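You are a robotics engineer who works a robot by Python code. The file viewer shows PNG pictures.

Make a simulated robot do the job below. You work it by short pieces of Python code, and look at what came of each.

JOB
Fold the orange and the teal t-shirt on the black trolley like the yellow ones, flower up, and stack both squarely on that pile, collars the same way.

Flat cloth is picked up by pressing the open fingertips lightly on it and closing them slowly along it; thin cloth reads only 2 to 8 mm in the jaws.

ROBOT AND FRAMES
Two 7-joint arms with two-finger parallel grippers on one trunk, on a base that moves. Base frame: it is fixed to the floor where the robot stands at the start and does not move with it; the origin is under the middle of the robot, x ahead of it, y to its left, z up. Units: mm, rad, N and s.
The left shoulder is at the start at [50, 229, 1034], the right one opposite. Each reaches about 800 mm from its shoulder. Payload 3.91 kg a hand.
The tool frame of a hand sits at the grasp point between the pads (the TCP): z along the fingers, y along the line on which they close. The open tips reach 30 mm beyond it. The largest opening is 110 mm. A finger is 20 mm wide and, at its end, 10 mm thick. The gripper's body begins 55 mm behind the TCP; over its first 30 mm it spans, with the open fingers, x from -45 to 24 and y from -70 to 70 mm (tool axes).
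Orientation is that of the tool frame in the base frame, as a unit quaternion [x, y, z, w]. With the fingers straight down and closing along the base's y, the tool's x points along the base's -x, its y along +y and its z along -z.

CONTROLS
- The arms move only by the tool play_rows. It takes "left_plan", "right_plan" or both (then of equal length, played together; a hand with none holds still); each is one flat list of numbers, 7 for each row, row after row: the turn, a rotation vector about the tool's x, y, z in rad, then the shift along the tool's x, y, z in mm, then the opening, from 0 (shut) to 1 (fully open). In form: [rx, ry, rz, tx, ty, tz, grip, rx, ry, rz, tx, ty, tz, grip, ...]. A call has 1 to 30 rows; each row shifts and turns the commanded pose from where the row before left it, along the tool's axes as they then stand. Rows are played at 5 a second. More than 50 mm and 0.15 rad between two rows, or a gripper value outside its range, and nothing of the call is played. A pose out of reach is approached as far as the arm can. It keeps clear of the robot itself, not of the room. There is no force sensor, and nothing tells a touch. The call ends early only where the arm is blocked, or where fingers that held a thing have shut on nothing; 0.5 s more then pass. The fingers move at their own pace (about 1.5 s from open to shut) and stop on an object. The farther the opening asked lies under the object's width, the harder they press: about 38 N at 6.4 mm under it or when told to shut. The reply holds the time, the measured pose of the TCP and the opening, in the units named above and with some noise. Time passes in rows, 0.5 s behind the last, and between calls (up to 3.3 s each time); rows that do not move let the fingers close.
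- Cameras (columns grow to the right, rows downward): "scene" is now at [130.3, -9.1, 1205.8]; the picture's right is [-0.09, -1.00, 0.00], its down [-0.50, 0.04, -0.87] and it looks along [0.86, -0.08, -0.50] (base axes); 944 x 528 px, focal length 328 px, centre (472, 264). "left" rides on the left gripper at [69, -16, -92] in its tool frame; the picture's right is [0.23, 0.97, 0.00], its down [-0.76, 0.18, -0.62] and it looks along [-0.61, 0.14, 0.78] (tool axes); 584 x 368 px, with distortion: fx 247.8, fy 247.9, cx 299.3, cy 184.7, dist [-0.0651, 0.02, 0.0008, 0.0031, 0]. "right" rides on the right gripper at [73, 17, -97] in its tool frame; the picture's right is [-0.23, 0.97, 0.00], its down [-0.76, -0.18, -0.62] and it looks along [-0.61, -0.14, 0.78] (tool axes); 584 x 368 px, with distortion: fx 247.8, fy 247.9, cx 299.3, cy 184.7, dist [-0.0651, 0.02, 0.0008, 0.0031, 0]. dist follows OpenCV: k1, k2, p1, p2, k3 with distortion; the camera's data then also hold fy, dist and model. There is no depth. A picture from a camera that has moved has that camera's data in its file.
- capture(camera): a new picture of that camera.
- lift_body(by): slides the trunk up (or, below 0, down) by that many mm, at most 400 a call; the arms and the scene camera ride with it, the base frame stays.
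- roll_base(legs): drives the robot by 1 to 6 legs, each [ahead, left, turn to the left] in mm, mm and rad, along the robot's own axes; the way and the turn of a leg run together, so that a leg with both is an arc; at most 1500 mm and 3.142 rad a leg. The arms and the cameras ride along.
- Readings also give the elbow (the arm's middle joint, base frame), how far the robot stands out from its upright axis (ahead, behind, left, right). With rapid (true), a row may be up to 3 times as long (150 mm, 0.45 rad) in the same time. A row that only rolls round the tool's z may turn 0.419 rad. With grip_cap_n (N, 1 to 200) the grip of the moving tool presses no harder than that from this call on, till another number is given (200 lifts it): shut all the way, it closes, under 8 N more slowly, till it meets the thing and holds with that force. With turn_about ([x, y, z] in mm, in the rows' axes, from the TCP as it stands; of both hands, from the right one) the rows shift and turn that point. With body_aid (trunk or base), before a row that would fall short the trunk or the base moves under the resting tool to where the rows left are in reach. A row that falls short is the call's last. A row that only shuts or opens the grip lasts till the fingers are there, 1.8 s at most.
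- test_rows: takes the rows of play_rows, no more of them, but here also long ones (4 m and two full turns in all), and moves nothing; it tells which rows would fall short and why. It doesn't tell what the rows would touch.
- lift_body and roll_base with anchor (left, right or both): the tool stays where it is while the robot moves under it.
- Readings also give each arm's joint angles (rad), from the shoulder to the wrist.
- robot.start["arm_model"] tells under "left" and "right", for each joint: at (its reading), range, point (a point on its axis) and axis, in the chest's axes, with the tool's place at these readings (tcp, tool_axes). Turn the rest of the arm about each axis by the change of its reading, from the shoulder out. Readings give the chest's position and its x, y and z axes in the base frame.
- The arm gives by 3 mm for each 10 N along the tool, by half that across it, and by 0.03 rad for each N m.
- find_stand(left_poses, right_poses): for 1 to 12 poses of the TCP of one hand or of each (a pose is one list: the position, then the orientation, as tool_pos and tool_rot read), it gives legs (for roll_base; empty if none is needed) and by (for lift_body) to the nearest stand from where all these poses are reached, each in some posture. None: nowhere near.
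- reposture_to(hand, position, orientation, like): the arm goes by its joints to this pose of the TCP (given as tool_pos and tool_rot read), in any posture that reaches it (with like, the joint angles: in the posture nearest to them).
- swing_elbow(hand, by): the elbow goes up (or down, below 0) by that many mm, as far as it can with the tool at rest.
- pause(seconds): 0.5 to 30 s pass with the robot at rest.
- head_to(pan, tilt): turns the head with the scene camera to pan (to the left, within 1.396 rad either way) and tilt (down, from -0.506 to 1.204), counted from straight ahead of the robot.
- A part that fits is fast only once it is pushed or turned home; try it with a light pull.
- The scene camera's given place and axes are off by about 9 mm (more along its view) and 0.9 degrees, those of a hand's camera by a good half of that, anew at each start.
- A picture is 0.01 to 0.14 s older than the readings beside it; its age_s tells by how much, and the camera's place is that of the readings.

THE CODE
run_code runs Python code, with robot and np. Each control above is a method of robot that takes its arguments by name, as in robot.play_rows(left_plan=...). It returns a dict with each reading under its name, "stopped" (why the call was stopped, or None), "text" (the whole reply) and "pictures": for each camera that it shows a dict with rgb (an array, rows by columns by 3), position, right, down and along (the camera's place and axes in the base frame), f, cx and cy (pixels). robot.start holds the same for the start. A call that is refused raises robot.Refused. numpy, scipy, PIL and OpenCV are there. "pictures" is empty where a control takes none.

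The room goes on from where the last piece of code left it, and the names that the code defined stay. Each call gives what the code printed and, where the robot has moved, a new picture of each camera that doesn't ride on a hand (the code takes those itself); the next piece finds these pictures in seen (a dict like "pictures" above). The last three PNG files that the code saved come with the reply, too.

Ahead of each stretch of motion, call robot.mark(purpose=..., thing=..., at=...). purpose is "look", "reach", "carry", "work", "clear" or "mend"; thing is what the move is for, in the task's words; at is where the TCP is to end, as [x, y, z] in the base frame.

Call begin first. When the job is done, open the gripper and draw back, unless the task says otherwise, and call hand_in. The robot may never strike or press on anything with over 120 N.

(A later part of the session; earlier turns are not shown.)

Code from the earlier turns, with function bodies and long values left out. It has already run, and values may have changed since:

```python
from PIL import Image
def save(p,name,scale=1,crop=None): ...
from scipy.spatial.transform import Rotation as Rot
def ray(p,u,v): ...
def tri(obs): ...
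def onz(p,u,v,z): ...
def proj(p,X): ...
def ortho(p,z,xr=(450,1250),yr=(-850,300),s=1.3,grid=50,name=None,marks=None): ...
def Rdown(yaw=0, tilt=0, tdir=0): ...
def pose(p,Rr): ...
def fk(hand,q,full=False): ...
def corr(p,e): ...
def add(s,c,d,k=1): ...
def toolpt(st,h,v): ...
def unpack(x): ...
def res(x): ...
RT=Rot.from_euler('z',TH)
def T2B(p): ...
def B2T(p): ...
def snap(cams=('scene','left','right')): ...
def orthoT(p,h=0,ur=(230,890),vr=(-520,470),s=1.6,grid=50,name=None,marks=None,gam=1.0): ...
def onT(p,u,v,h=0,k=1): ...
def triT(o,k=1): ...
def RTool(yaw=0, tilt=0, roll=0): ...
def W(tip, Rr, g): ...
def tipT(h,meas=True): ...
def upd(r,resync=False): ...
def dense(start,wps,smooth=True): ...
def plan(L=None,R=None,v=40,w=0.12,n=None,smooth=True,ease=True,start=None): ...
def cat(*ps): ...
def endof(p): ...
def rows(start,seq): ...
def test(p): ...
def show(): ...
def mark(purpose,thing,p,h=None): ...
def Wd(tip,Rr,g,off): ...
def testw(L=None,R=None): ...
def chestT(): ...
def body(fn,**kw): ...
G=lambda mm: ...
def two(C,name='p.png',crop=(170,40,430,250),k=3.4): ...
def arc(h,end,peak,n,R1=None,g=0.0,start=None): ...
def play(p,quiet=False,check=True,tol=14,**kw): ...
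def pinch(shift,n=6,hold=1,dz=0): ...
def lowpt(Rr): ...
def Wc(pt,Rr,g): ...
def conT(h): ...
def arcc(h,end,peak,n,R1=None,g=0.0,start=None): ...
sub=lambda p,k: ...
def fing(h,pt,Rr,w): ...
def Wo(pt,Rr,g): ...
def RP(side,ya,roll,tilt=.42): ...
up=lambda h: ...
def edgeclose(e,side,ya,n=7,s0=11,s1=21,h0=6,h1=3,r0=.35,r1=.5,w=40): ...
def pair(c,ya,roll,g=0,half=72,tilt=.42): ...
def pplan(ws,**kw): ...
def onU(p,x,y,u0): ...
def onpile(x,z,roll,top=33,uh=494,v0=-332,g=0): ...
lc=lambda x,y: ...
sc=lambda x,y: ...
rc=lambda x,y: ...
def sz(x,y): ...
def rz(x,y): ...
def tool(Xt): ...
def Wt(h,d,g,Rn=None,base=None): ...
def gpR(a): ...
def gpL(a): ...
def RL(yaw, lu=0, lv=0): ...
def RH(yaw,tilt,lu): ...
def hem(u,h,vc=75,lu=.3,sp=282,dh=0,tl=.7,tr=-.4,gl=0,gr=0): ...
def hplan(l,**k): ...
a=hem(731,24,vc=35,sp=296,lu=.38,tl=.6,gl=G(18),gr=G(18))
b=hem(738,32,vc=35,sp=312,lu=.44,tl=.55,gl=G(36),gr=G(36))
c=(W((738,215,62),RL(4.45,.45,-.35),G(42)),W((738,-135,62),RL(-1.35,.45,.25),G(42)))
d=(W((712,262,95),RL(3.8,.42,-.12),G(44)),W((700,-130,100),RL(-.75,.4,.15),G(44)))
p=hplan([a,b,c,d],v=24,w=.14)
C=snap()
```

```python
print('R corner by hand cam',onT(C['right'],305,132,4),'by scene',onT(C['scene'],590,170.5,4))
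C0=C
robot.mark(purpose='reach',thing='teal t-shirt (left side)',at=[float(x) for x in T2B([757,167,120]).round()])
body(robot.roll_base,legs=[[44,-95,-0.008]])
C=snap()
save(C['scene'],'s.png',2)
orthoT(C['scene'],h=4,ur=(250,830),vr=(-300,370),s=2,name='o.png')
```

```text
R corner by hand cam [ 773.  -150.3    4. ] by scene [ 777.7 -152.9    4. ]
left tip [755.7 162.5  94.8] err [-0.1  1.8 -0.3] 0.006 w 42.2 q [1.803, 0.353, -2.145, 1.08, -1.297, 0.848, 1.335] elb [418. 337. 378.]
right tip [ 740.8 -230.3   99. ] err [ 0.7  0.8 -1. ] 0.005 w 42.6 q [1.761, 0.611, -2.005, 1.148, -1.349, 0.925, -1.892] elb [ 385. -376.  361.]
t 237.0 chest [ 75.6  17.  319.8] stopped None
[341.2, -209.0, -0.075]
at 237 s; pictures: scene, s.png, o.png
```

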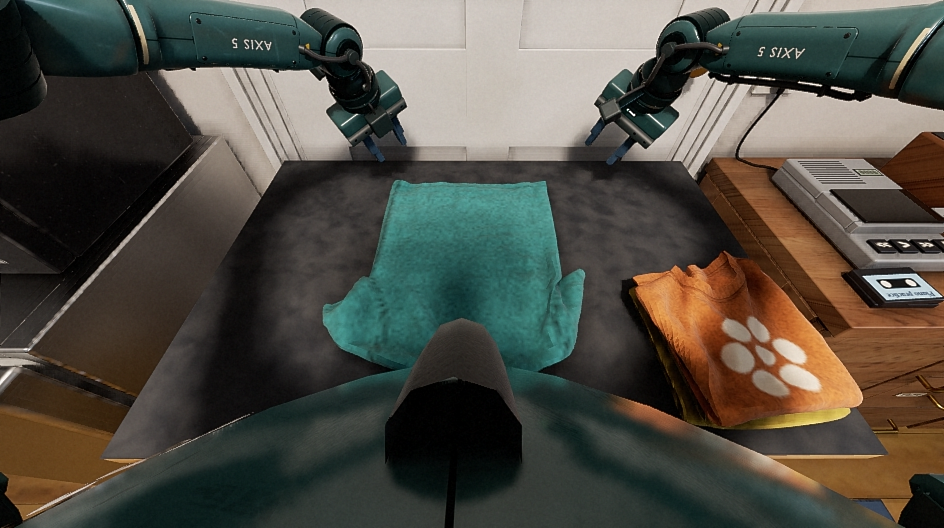

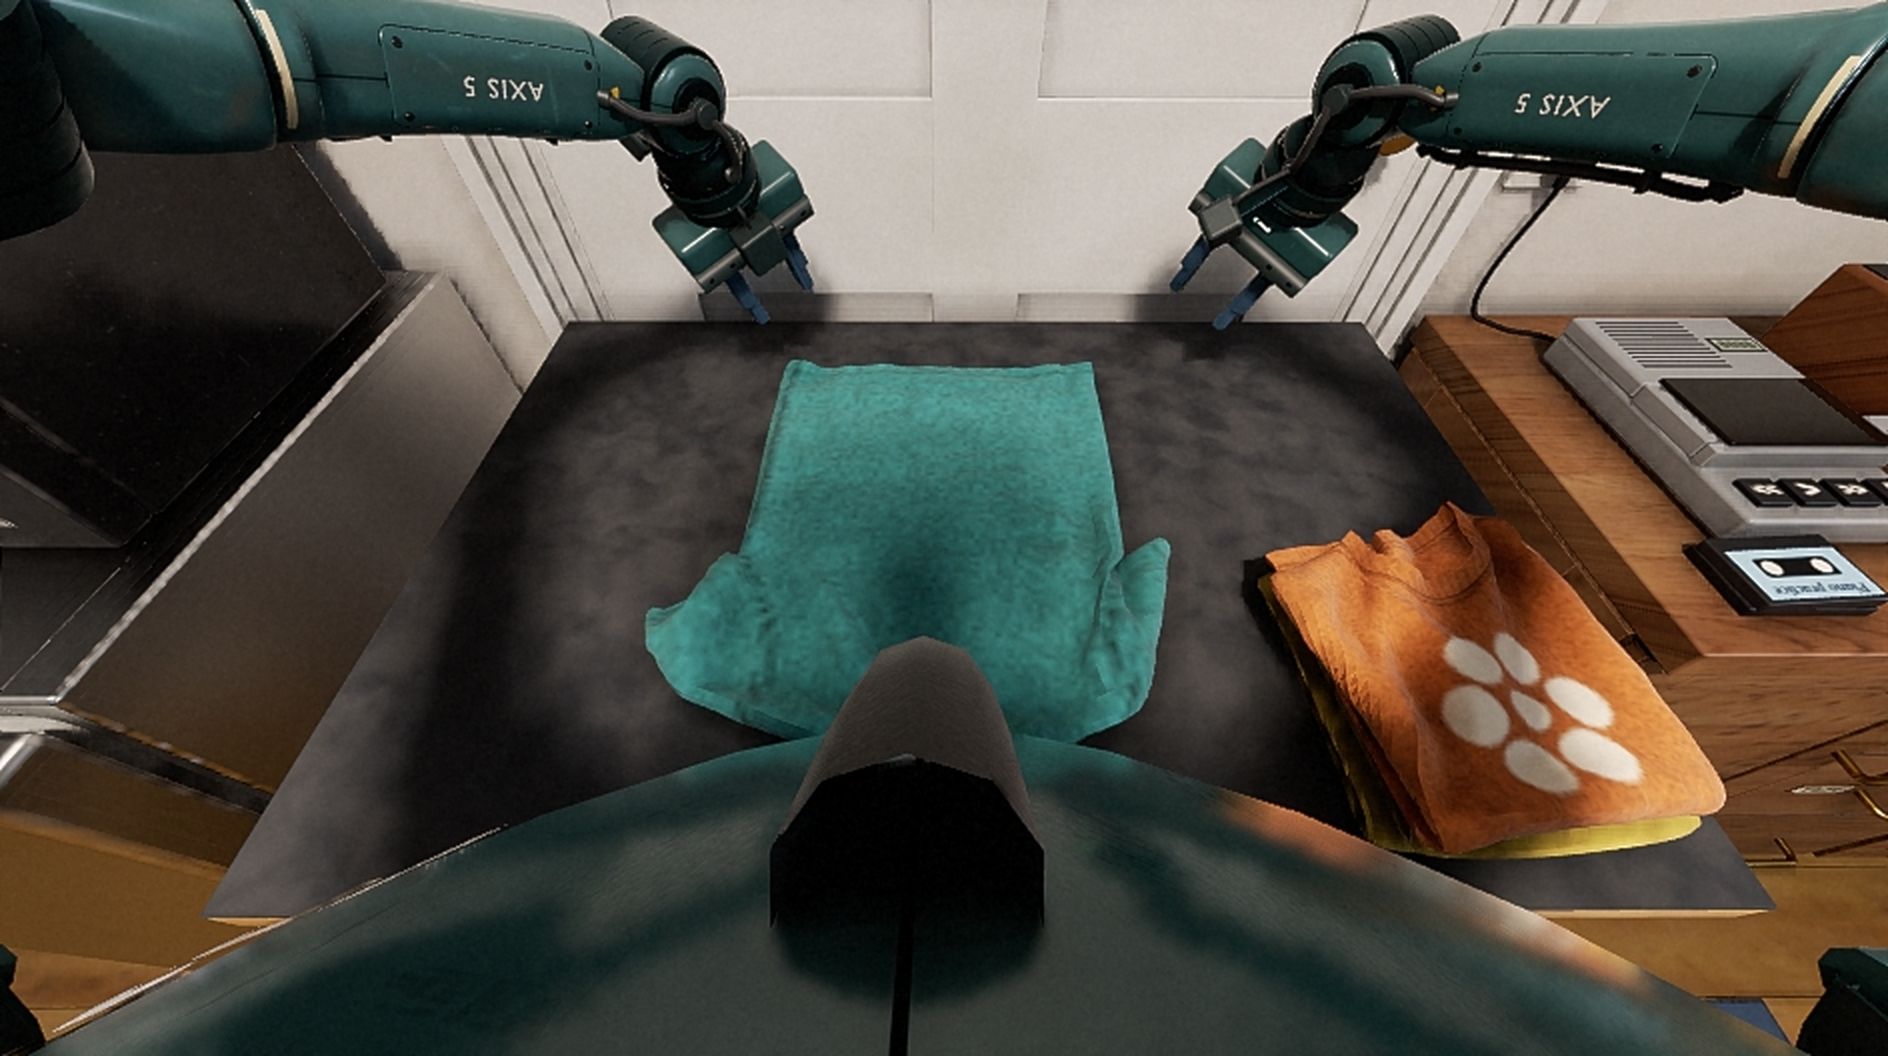

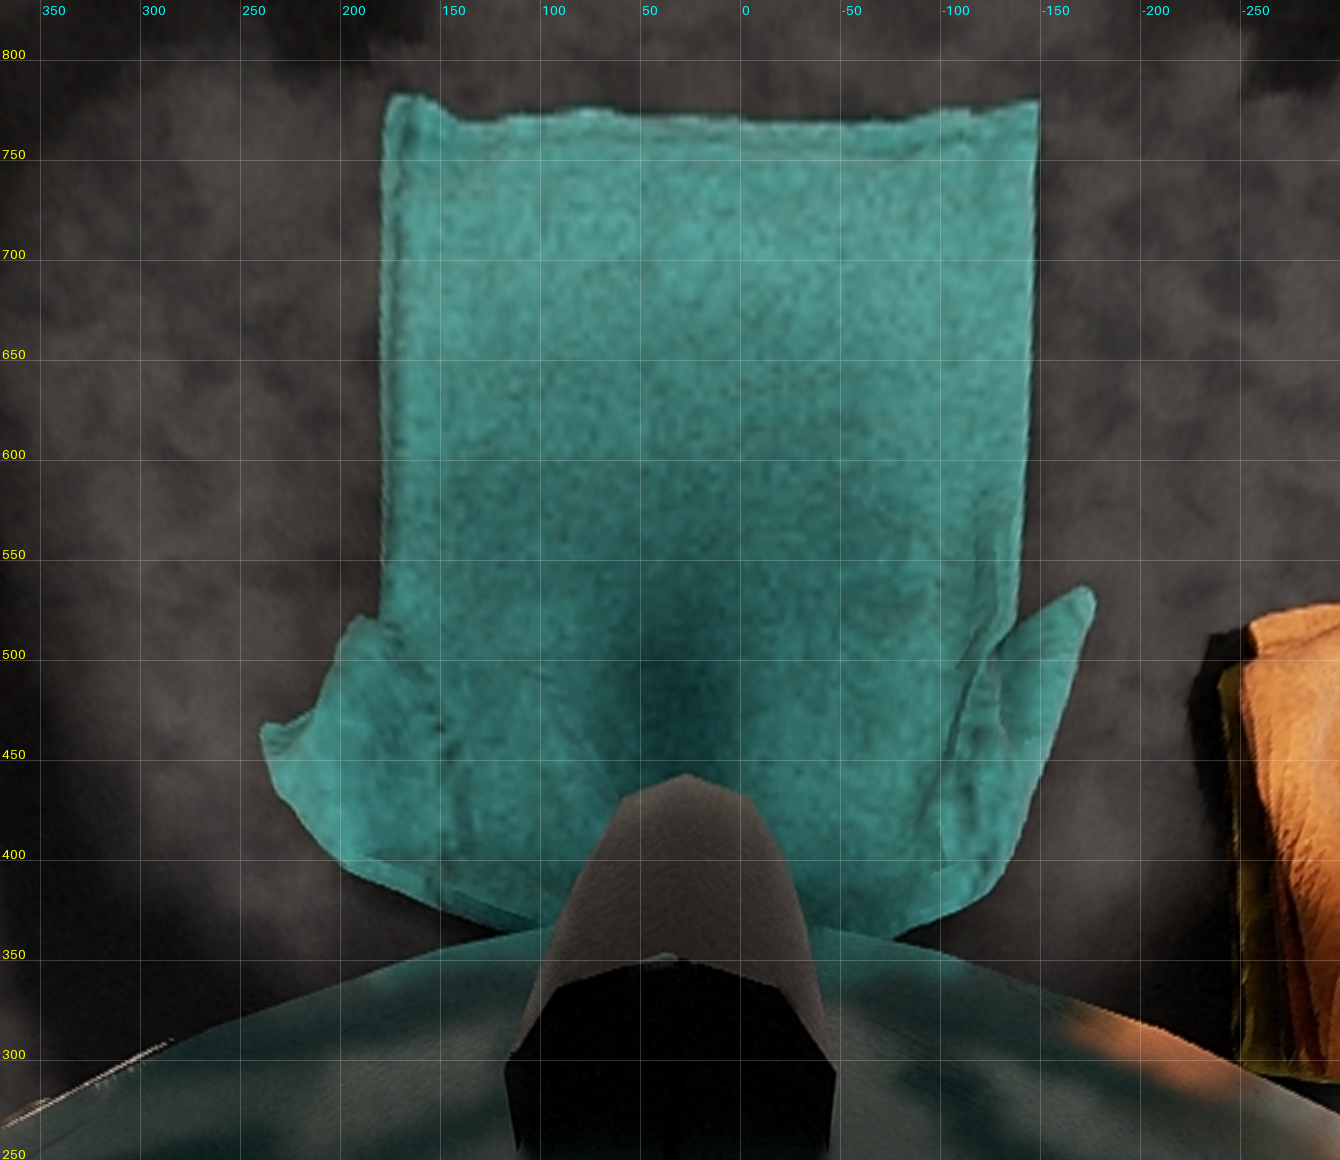

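```python
for nm,a,b in [('Ltip',(787,564),(648,610)),('Lnotch',(830,551),(686,601)),('Lhump',(853,513),(727,553)),('Rtip',(1270,503),(1165,538)),('Rarm',(1221,541),(1113,573)),('hemL',(890,337),(792,361)),('hemR',(1181,340),(1092,363))]:
    print(nm,triT([(C0['scene'],*a),(C['scene'],*b)],2))
RLf=RL(np.pi,.33,0); RRn=RTool(0,.05)
p=plan(L=[Wc((752,166,60),RL(3.3,.36,-.03),G(46)),Wc((750,168,30),RLf,G(46))],
       R=[Wc((600,-30,115),RL(-.4,.25,.1),G(46)),Wc((480,170,105),RL(-.1,.1,.05),G(50)),Wc((452,222,62),RRn,G(50))],v=48,w=.14)
print(len(p['left']),test(p))
```

```text
Ltip (array([461.4, 235.6,  11.8]), [0.3, 0.3])
Lnotch (array([451.2, 196. ,  41.3]), [0.6, 0.6])
Lhump (array([517.8, 188.2,   8.9]), [0.1, 0.1])
Rtip (array([ 527.7, -171.2,   14.3]), [0.5, 0.5])
Rarm (array([ 506.4, -130. ,   -8.7]), [2.7, 2.7])
hemL (array([769.9, 170. ,  12. ]), [0.1, 0.1])
hemR (array([ 751.6, -142.6,   23.1]), [0.1, 0.1])
13 every row is in reach
at 237 s; pictures: scene
```

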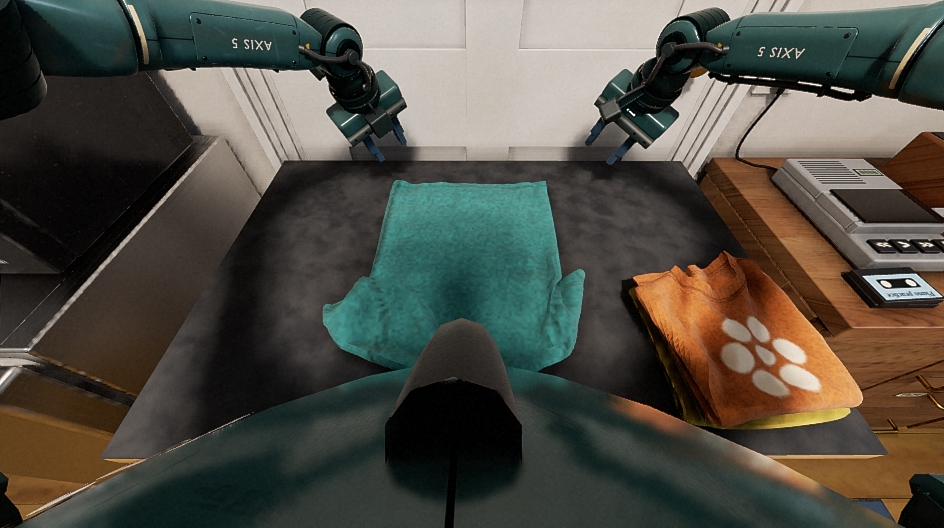

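```python
RLf=RL(np.pi,.42,0); RRn=RTool(0,.2)
p=plan(L=[Wc((752,166,60),RL(3.3,.42,-.03),G(46)),Wc((749,168,32),RLf,G(46))],
       R=[Wc((600,-40,110),RL(-.4,.3,.1),G(46)),Wc((475,160,95),RL(-.1,.2,.06),G(50)),Wc((446,228,56),RRn,G(50))],v=46,w=.14)
mark('reach','teal t-shirt (left side and sleeve)',p,'right');play(p)
C=snap()
save(C['scene'],'s.png',2)
two(C,'p.png',crop=(130,0,450,220),k=3)
```

```text
left tip [757.6 169.7  34.4] err [ 0.4  1.7 -1.3] 0.009 w 44.8 q [1.703, 0.276, -2.192, 1.012, -1.44, 0.836, 0.789] elb [429. 313. 346.]
right tip [454.8 228.1  56.3] err [ 0.1  0.  -1.5] 0.006 w 48.3 q [1.484, -0.407, -1.642, 1.19, -1.827, 1.513, -1.534] elb [401. -72. 292.]
t 240.9 chest [ 75.6  17.1 317.9] stopped None
at 241 s; pictures: scene, s.png, p.png
```

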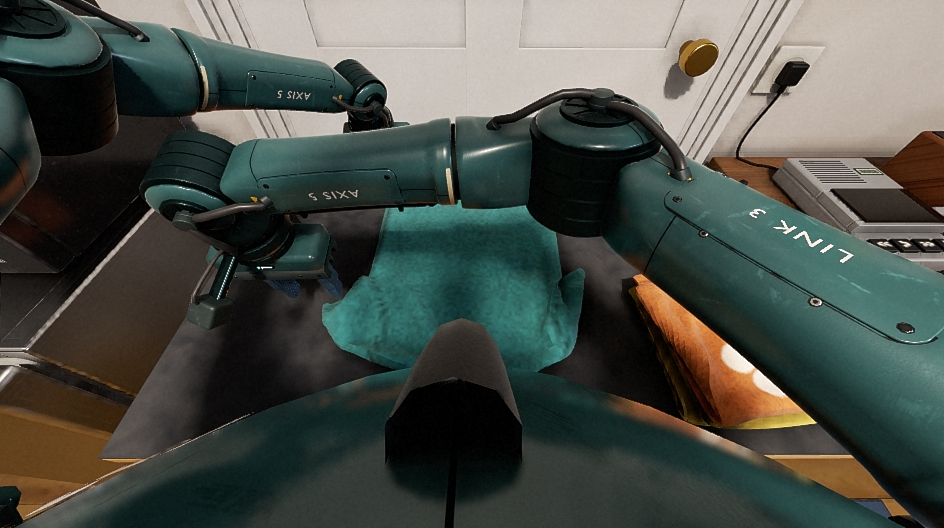

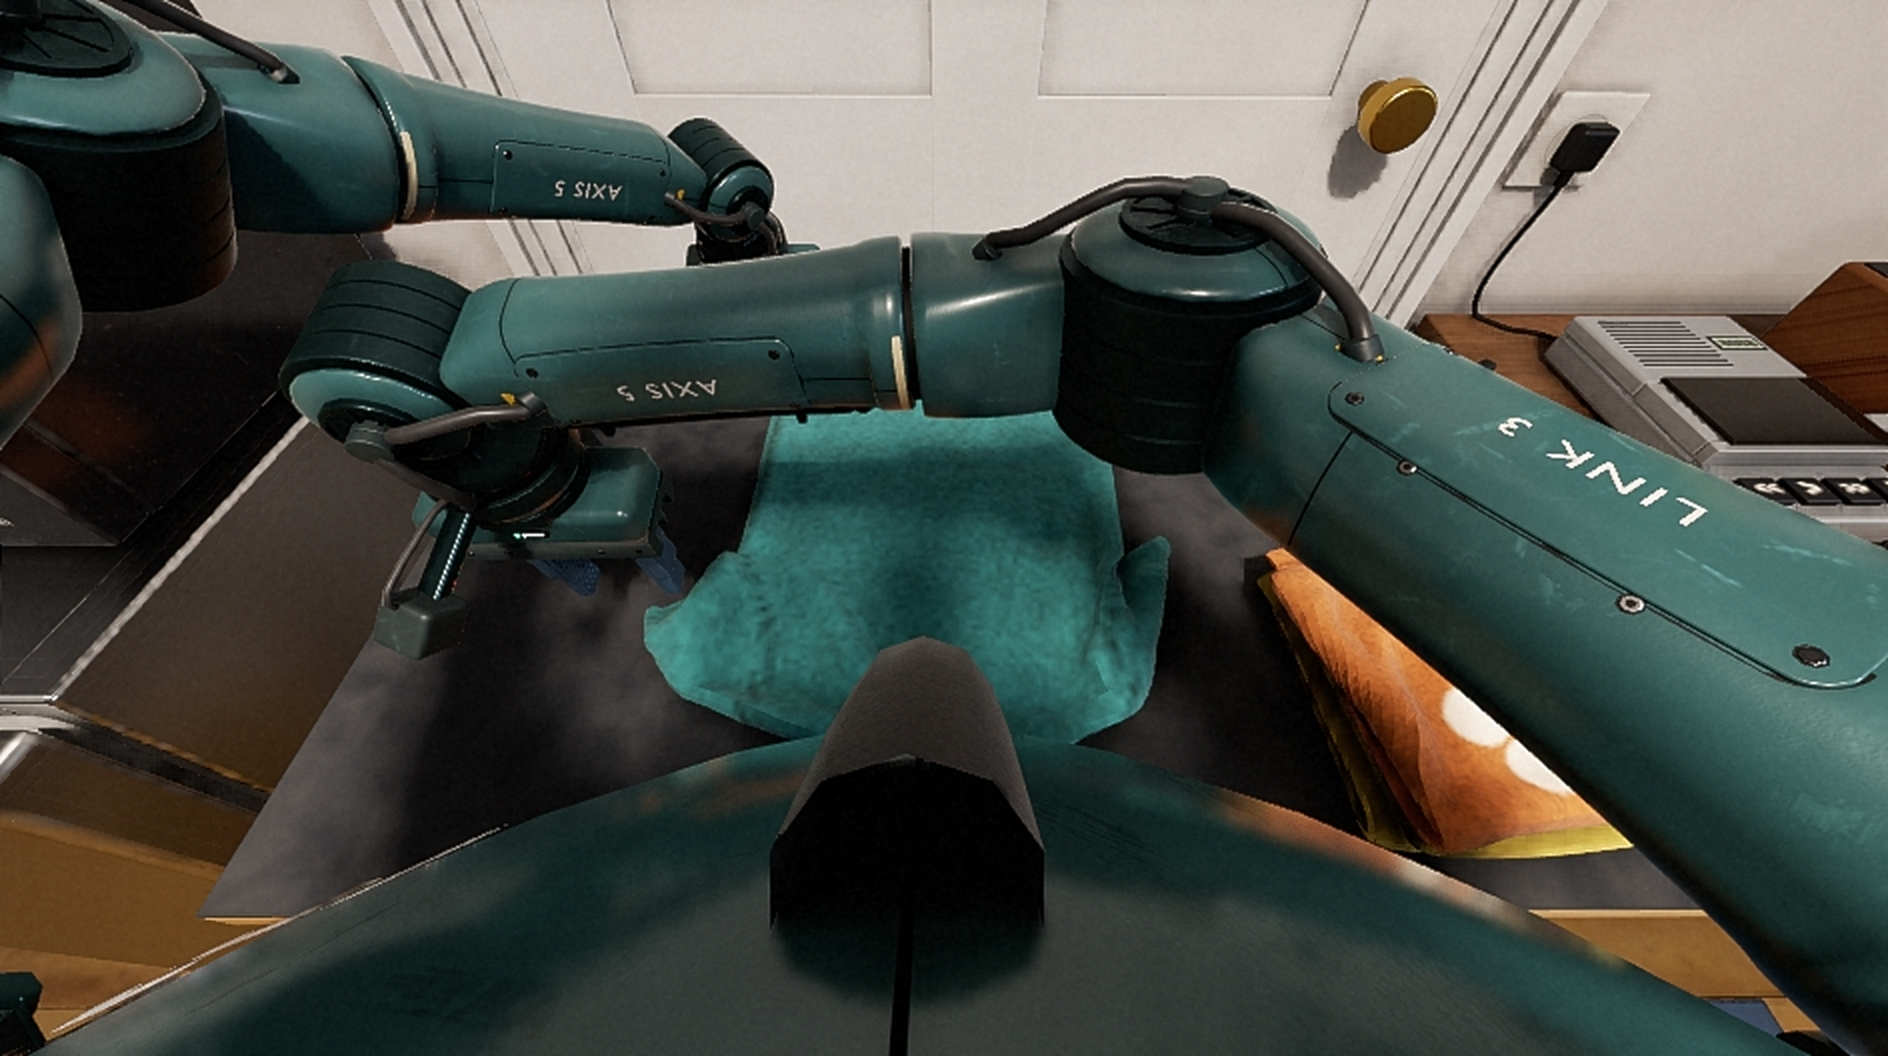

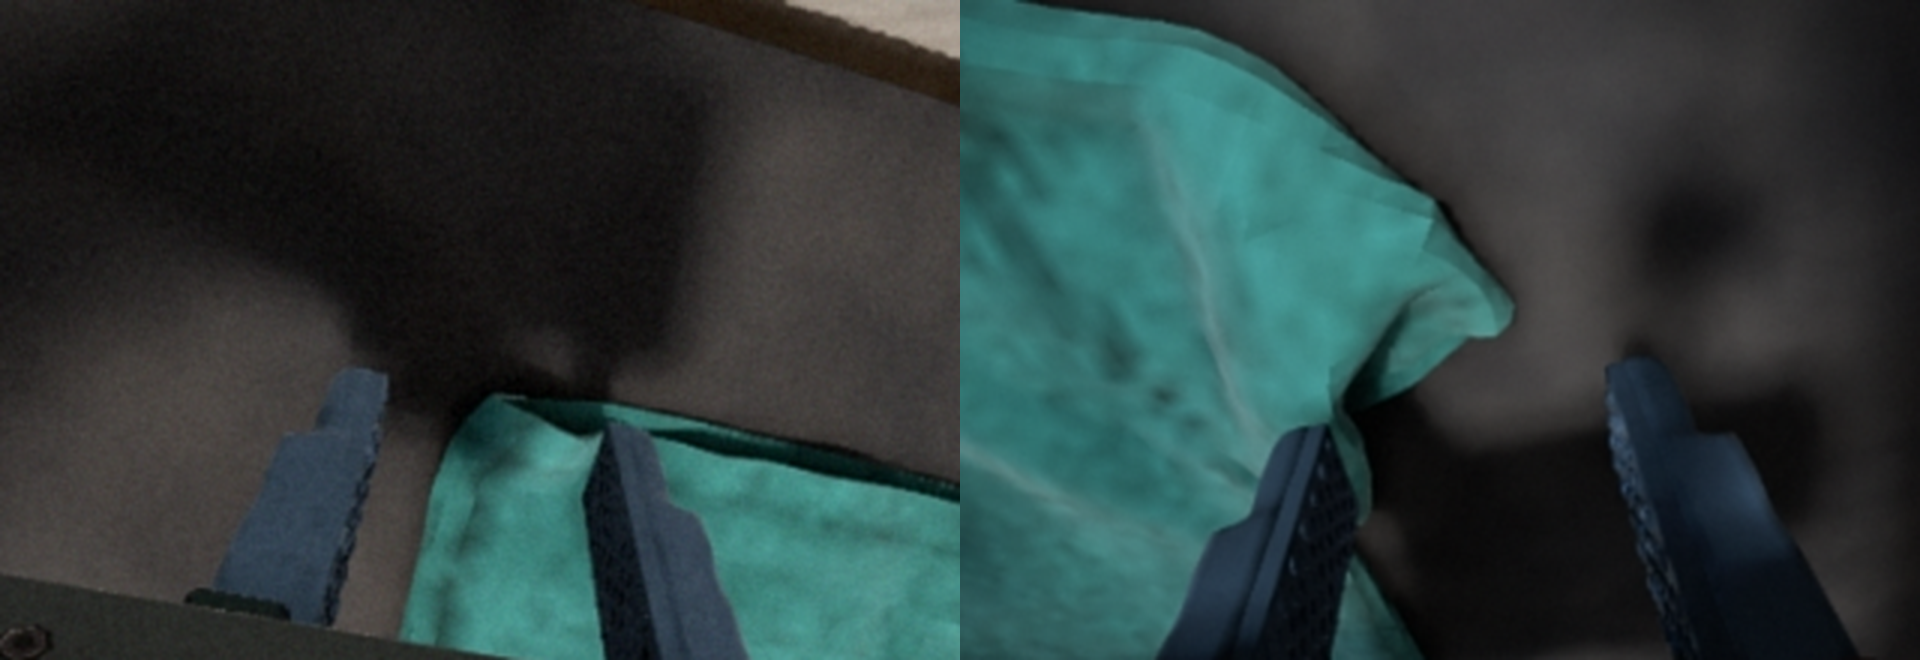

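```python
a=orthoT(C['left'],h=5,ur=(690,810),vr=(110,230),s=6,grid=10)
b=orthoT(C['right'],h=10,ur=(390,510),vr=(160,280),s=6,grid=10)
Image.fromarray(np.hstack([np.array(a),np.array(b)])).save('o.png')
def rr(x,y): return (C['right'],130+(x-960)/3,y/3)
print('tip',triT([rr(1505,325),(C['scene'],648/2,610/2),(C0['scene'],787/2,564/2)]))
print('notch',triT([rr(1335,400),(C['scene'],686/2,601/2),(C0['scene'],830/2,551/2)]))
print('kink',triT([rr(1437,203),(C['scene'],657/2,665/2),(C0['scene'],802/2,607/2)]))
```

```text
tip (array([461.6, 235.5,  10.7]), [0.2, 0.4, 0.3])
notch (array([456.2, 198.4,  33.4]), [0.4, 1.6, 1.4])
kink (array([433.5, 225.1,  -9.9]), [5.9, 7.0, 2.1])
at 241 s; pictures: o.png
```

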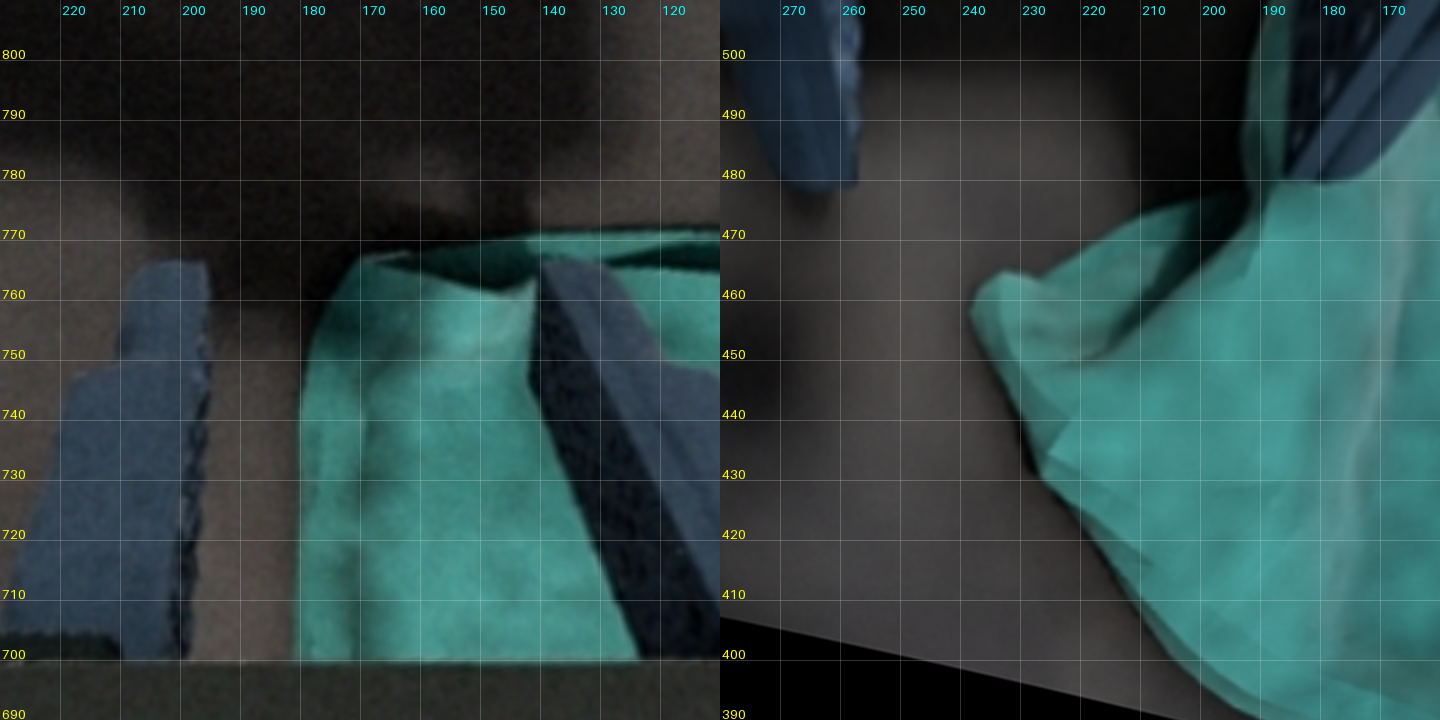

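```python
RLf=RL(np.pi,.44,0)
p1=plan(L=[Wc((744,172,10),RLf,G(46)),Wc((744,172,0),RLf,G(46))],R=[Wc((438,227,14),RRn,G(50)),Wc((437,227,0),RRn,G(50))],n=6)
mark('reach','teal t-shirt (left side and sleeve)',p1,'right');play(p1)
print(conT('left'),conT('right'))
C1=snap(('left','right'))
p2=pinch({'left':(0,-18),'right':(0,-18)},n=7,hold=2)
play(p2)
C=snap()
two(C1,'p1.png',crop=(130,0,450,220),k=3)
two(C,'p.png',crop=(130,0,450,220),k=3)
```

```text
left tip [753.1 172.7   8.3] err [0.8 1.  4.4] 0.018 w 44.8 q [1.639, 0.302, -2.166, 1.037, -1.552, 0.78, 0.855] elb [427. 321. 330.]
right tip [445.1 226.5   4. ] err [-0.7 -0.4  2.2] 0.008 w 48.3 q [1.33, -0.41, -1.682, 1.175, -1.969, 1.485, -1.524] elb [393. -71. 252.]
t 242.6 chest [ 74.   16.9 320.3] stopped None
[744.9 172.6   4.5] [436.3 226.4   2.2]
left tip [753.4 156.7   8.6] err [1.1 2.8 3.6] 0.008 w 2.7 q [1.635, 0.262, -2.162, 1.016, -1.555, 0.799, 0.871] elb [430. 309. 328.]
right tip [444.5 209.8   4.2] err [-1.4  0.7  1.3] 0.004 w 2.7 q [1.339, -0.346, -1.686, 1.274, -1.972, 1.487, -1.487] elb [402. -90. 252.]
t 244.5 chest [ 74.2  17.  320.1] stopped None
at 245 s; pictures: scene, p1.png, p.png
```

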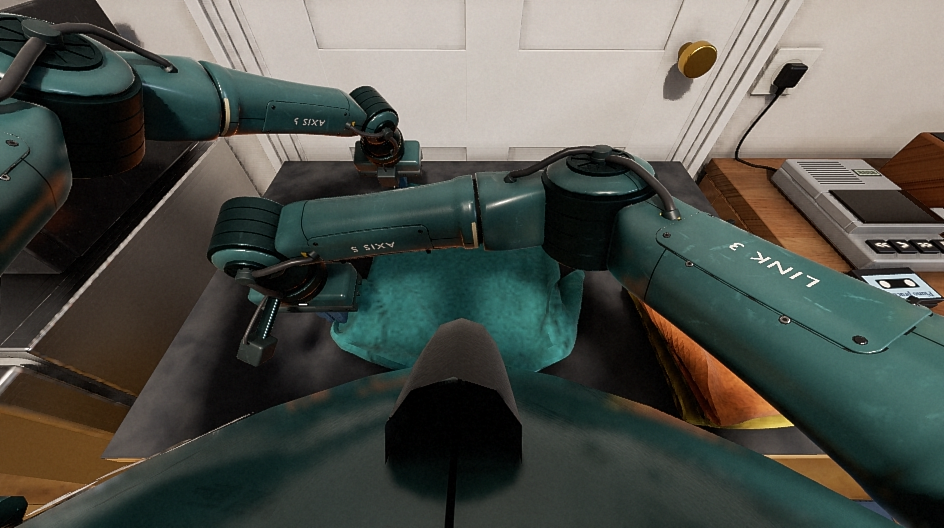

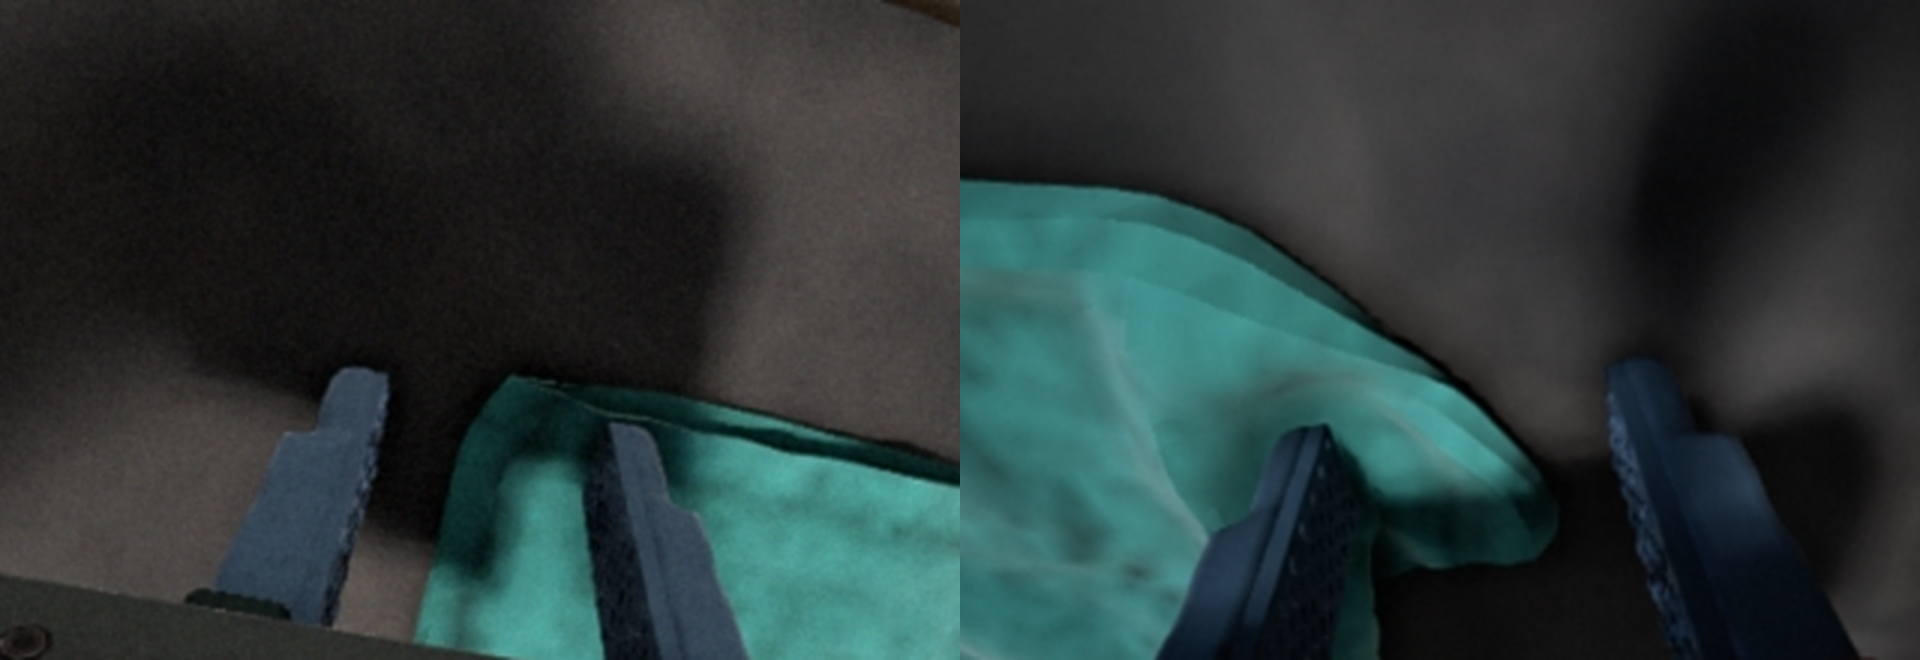

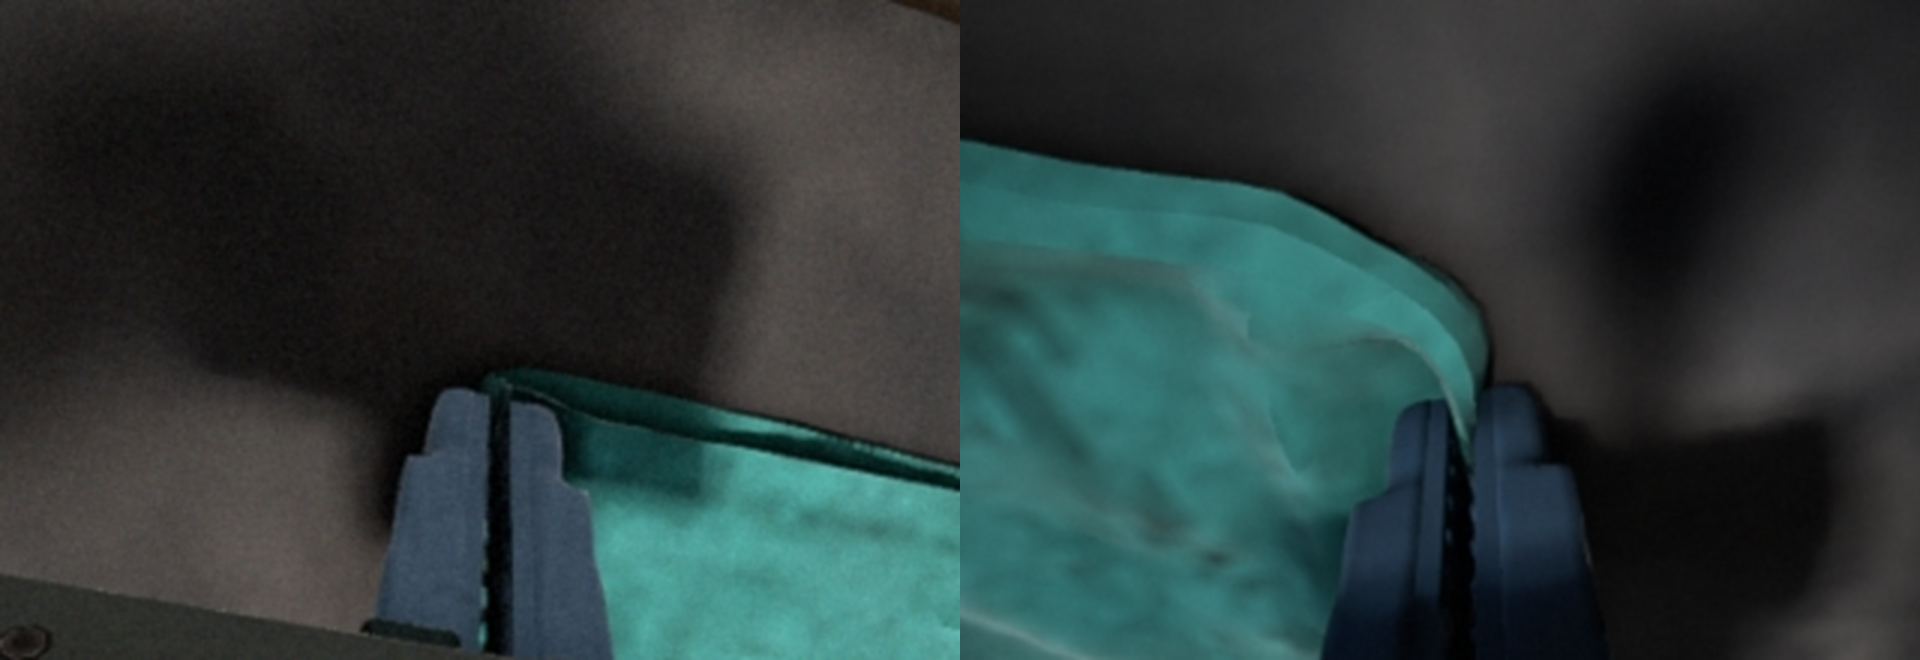

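```python
show()
def RR2(yaw,lu,lv): # lean forward first, then sideways about the u axis (closing axis stays across the fold)
    return RT*Rot.from_rotvec([lv,0,0])*RT.inv()*RL(yaw,lu,0)
n=12
p={'left':arcc('left',(744,70,17),44,n,RR2(np.pi,.46,.22)),'right':arcc('right',(437,3,20),90,n,RR2(0,.15,.35))}
print(test(p))
mark('work','teal t-shirt (fold the left side in)',p,'right');play(p)
C=snap()
save(C['scene'],'s.png',2)
two(C,'p.png',crop=(60,0,520,230),k=2.1)
```

```text
left tip [753.4 156.7   8.6] err [1.1 2.8 3.6] 0.008 w 2.7 q [1.635, 0.262, -2.162, 1.016, -1.555, 0.799, 0.871] elb [430. 309. 328.]
right tip [444.5 209.8   4.2] err [-1.4  0.7  1.3] 0.004 w 2.7 q [1.339, -0.346, -1.686, 1.274, -1.972, 1.487, -1.487] elb [402. -90. 252.]
t 244.5 chest [ 74.2  17.  320.1] stopped None
every row is in reach
left tip [752.6  70.2  20. ] err [ 0.6  1.2 -0.8] 0.009 w 2.7 q [1.588, -0.077, -2.155, 0.749, -1.639, 1.044, 0.925] elb [434. 204. 314.]
right tip [445.4   3.8  20.4] err [-0.5  1.3 -0.8] 0.003 w 2.7 q [1.208, 0.588, -1.524, 2.114, -2.044, 1.239, -1.585] elb [ 376. -369.  225.]
t 248.1 chest [ 75.4  16.8 319.8] stopped None
at 248 s; pictures: scene, s.png, p.png
```

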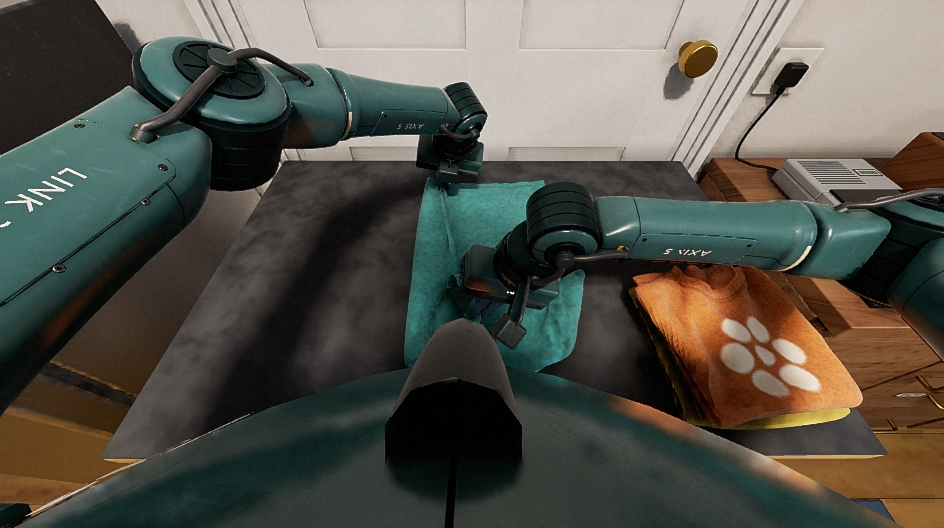

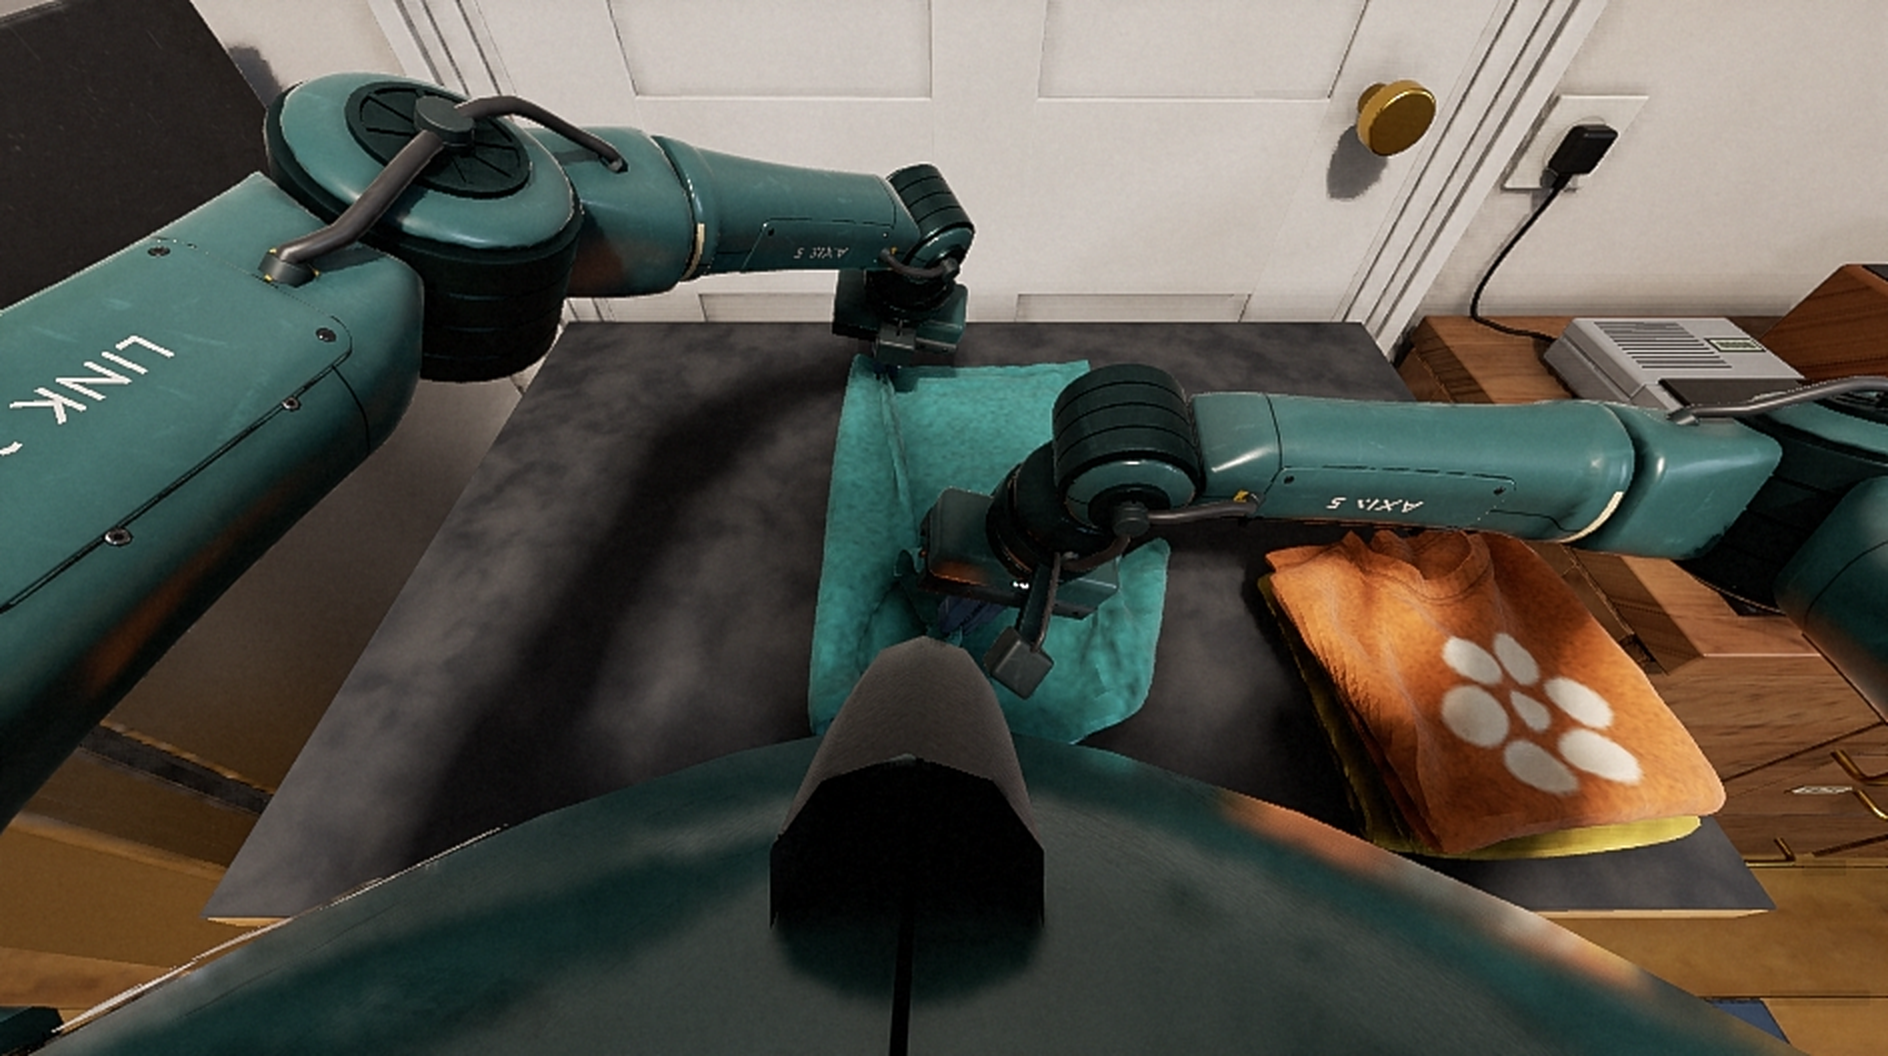

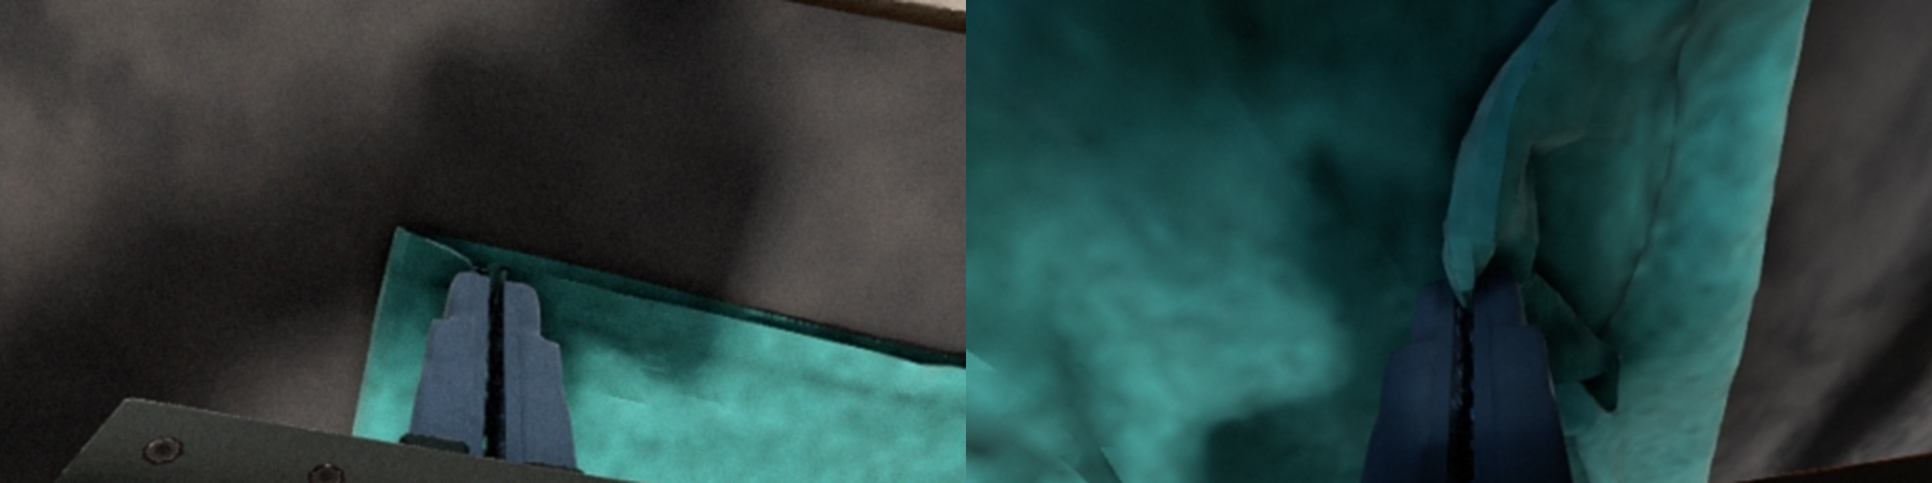

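```python
a=orthoT(C['scene'],h=12,ur=(320,800),vr=(-200,170),s=2.4,grid=25)
b=orthoT(C['right'],h=14,ur=(320,800),vr=(-60,170),s=2.4,grid=25,gam=.7)
c=orthoT(C['left'],h=12,ur=(320,800),vr=(-40,140),s=2.4,grid=25,gam=.7)
Image.fromarray(np.hstack([np.array(a),np.array(b),np.array(c)])).save('o.png')
save(C['right'],'r.png',3)
```

```text
at 248 s; pictures: o.png, r.png
```

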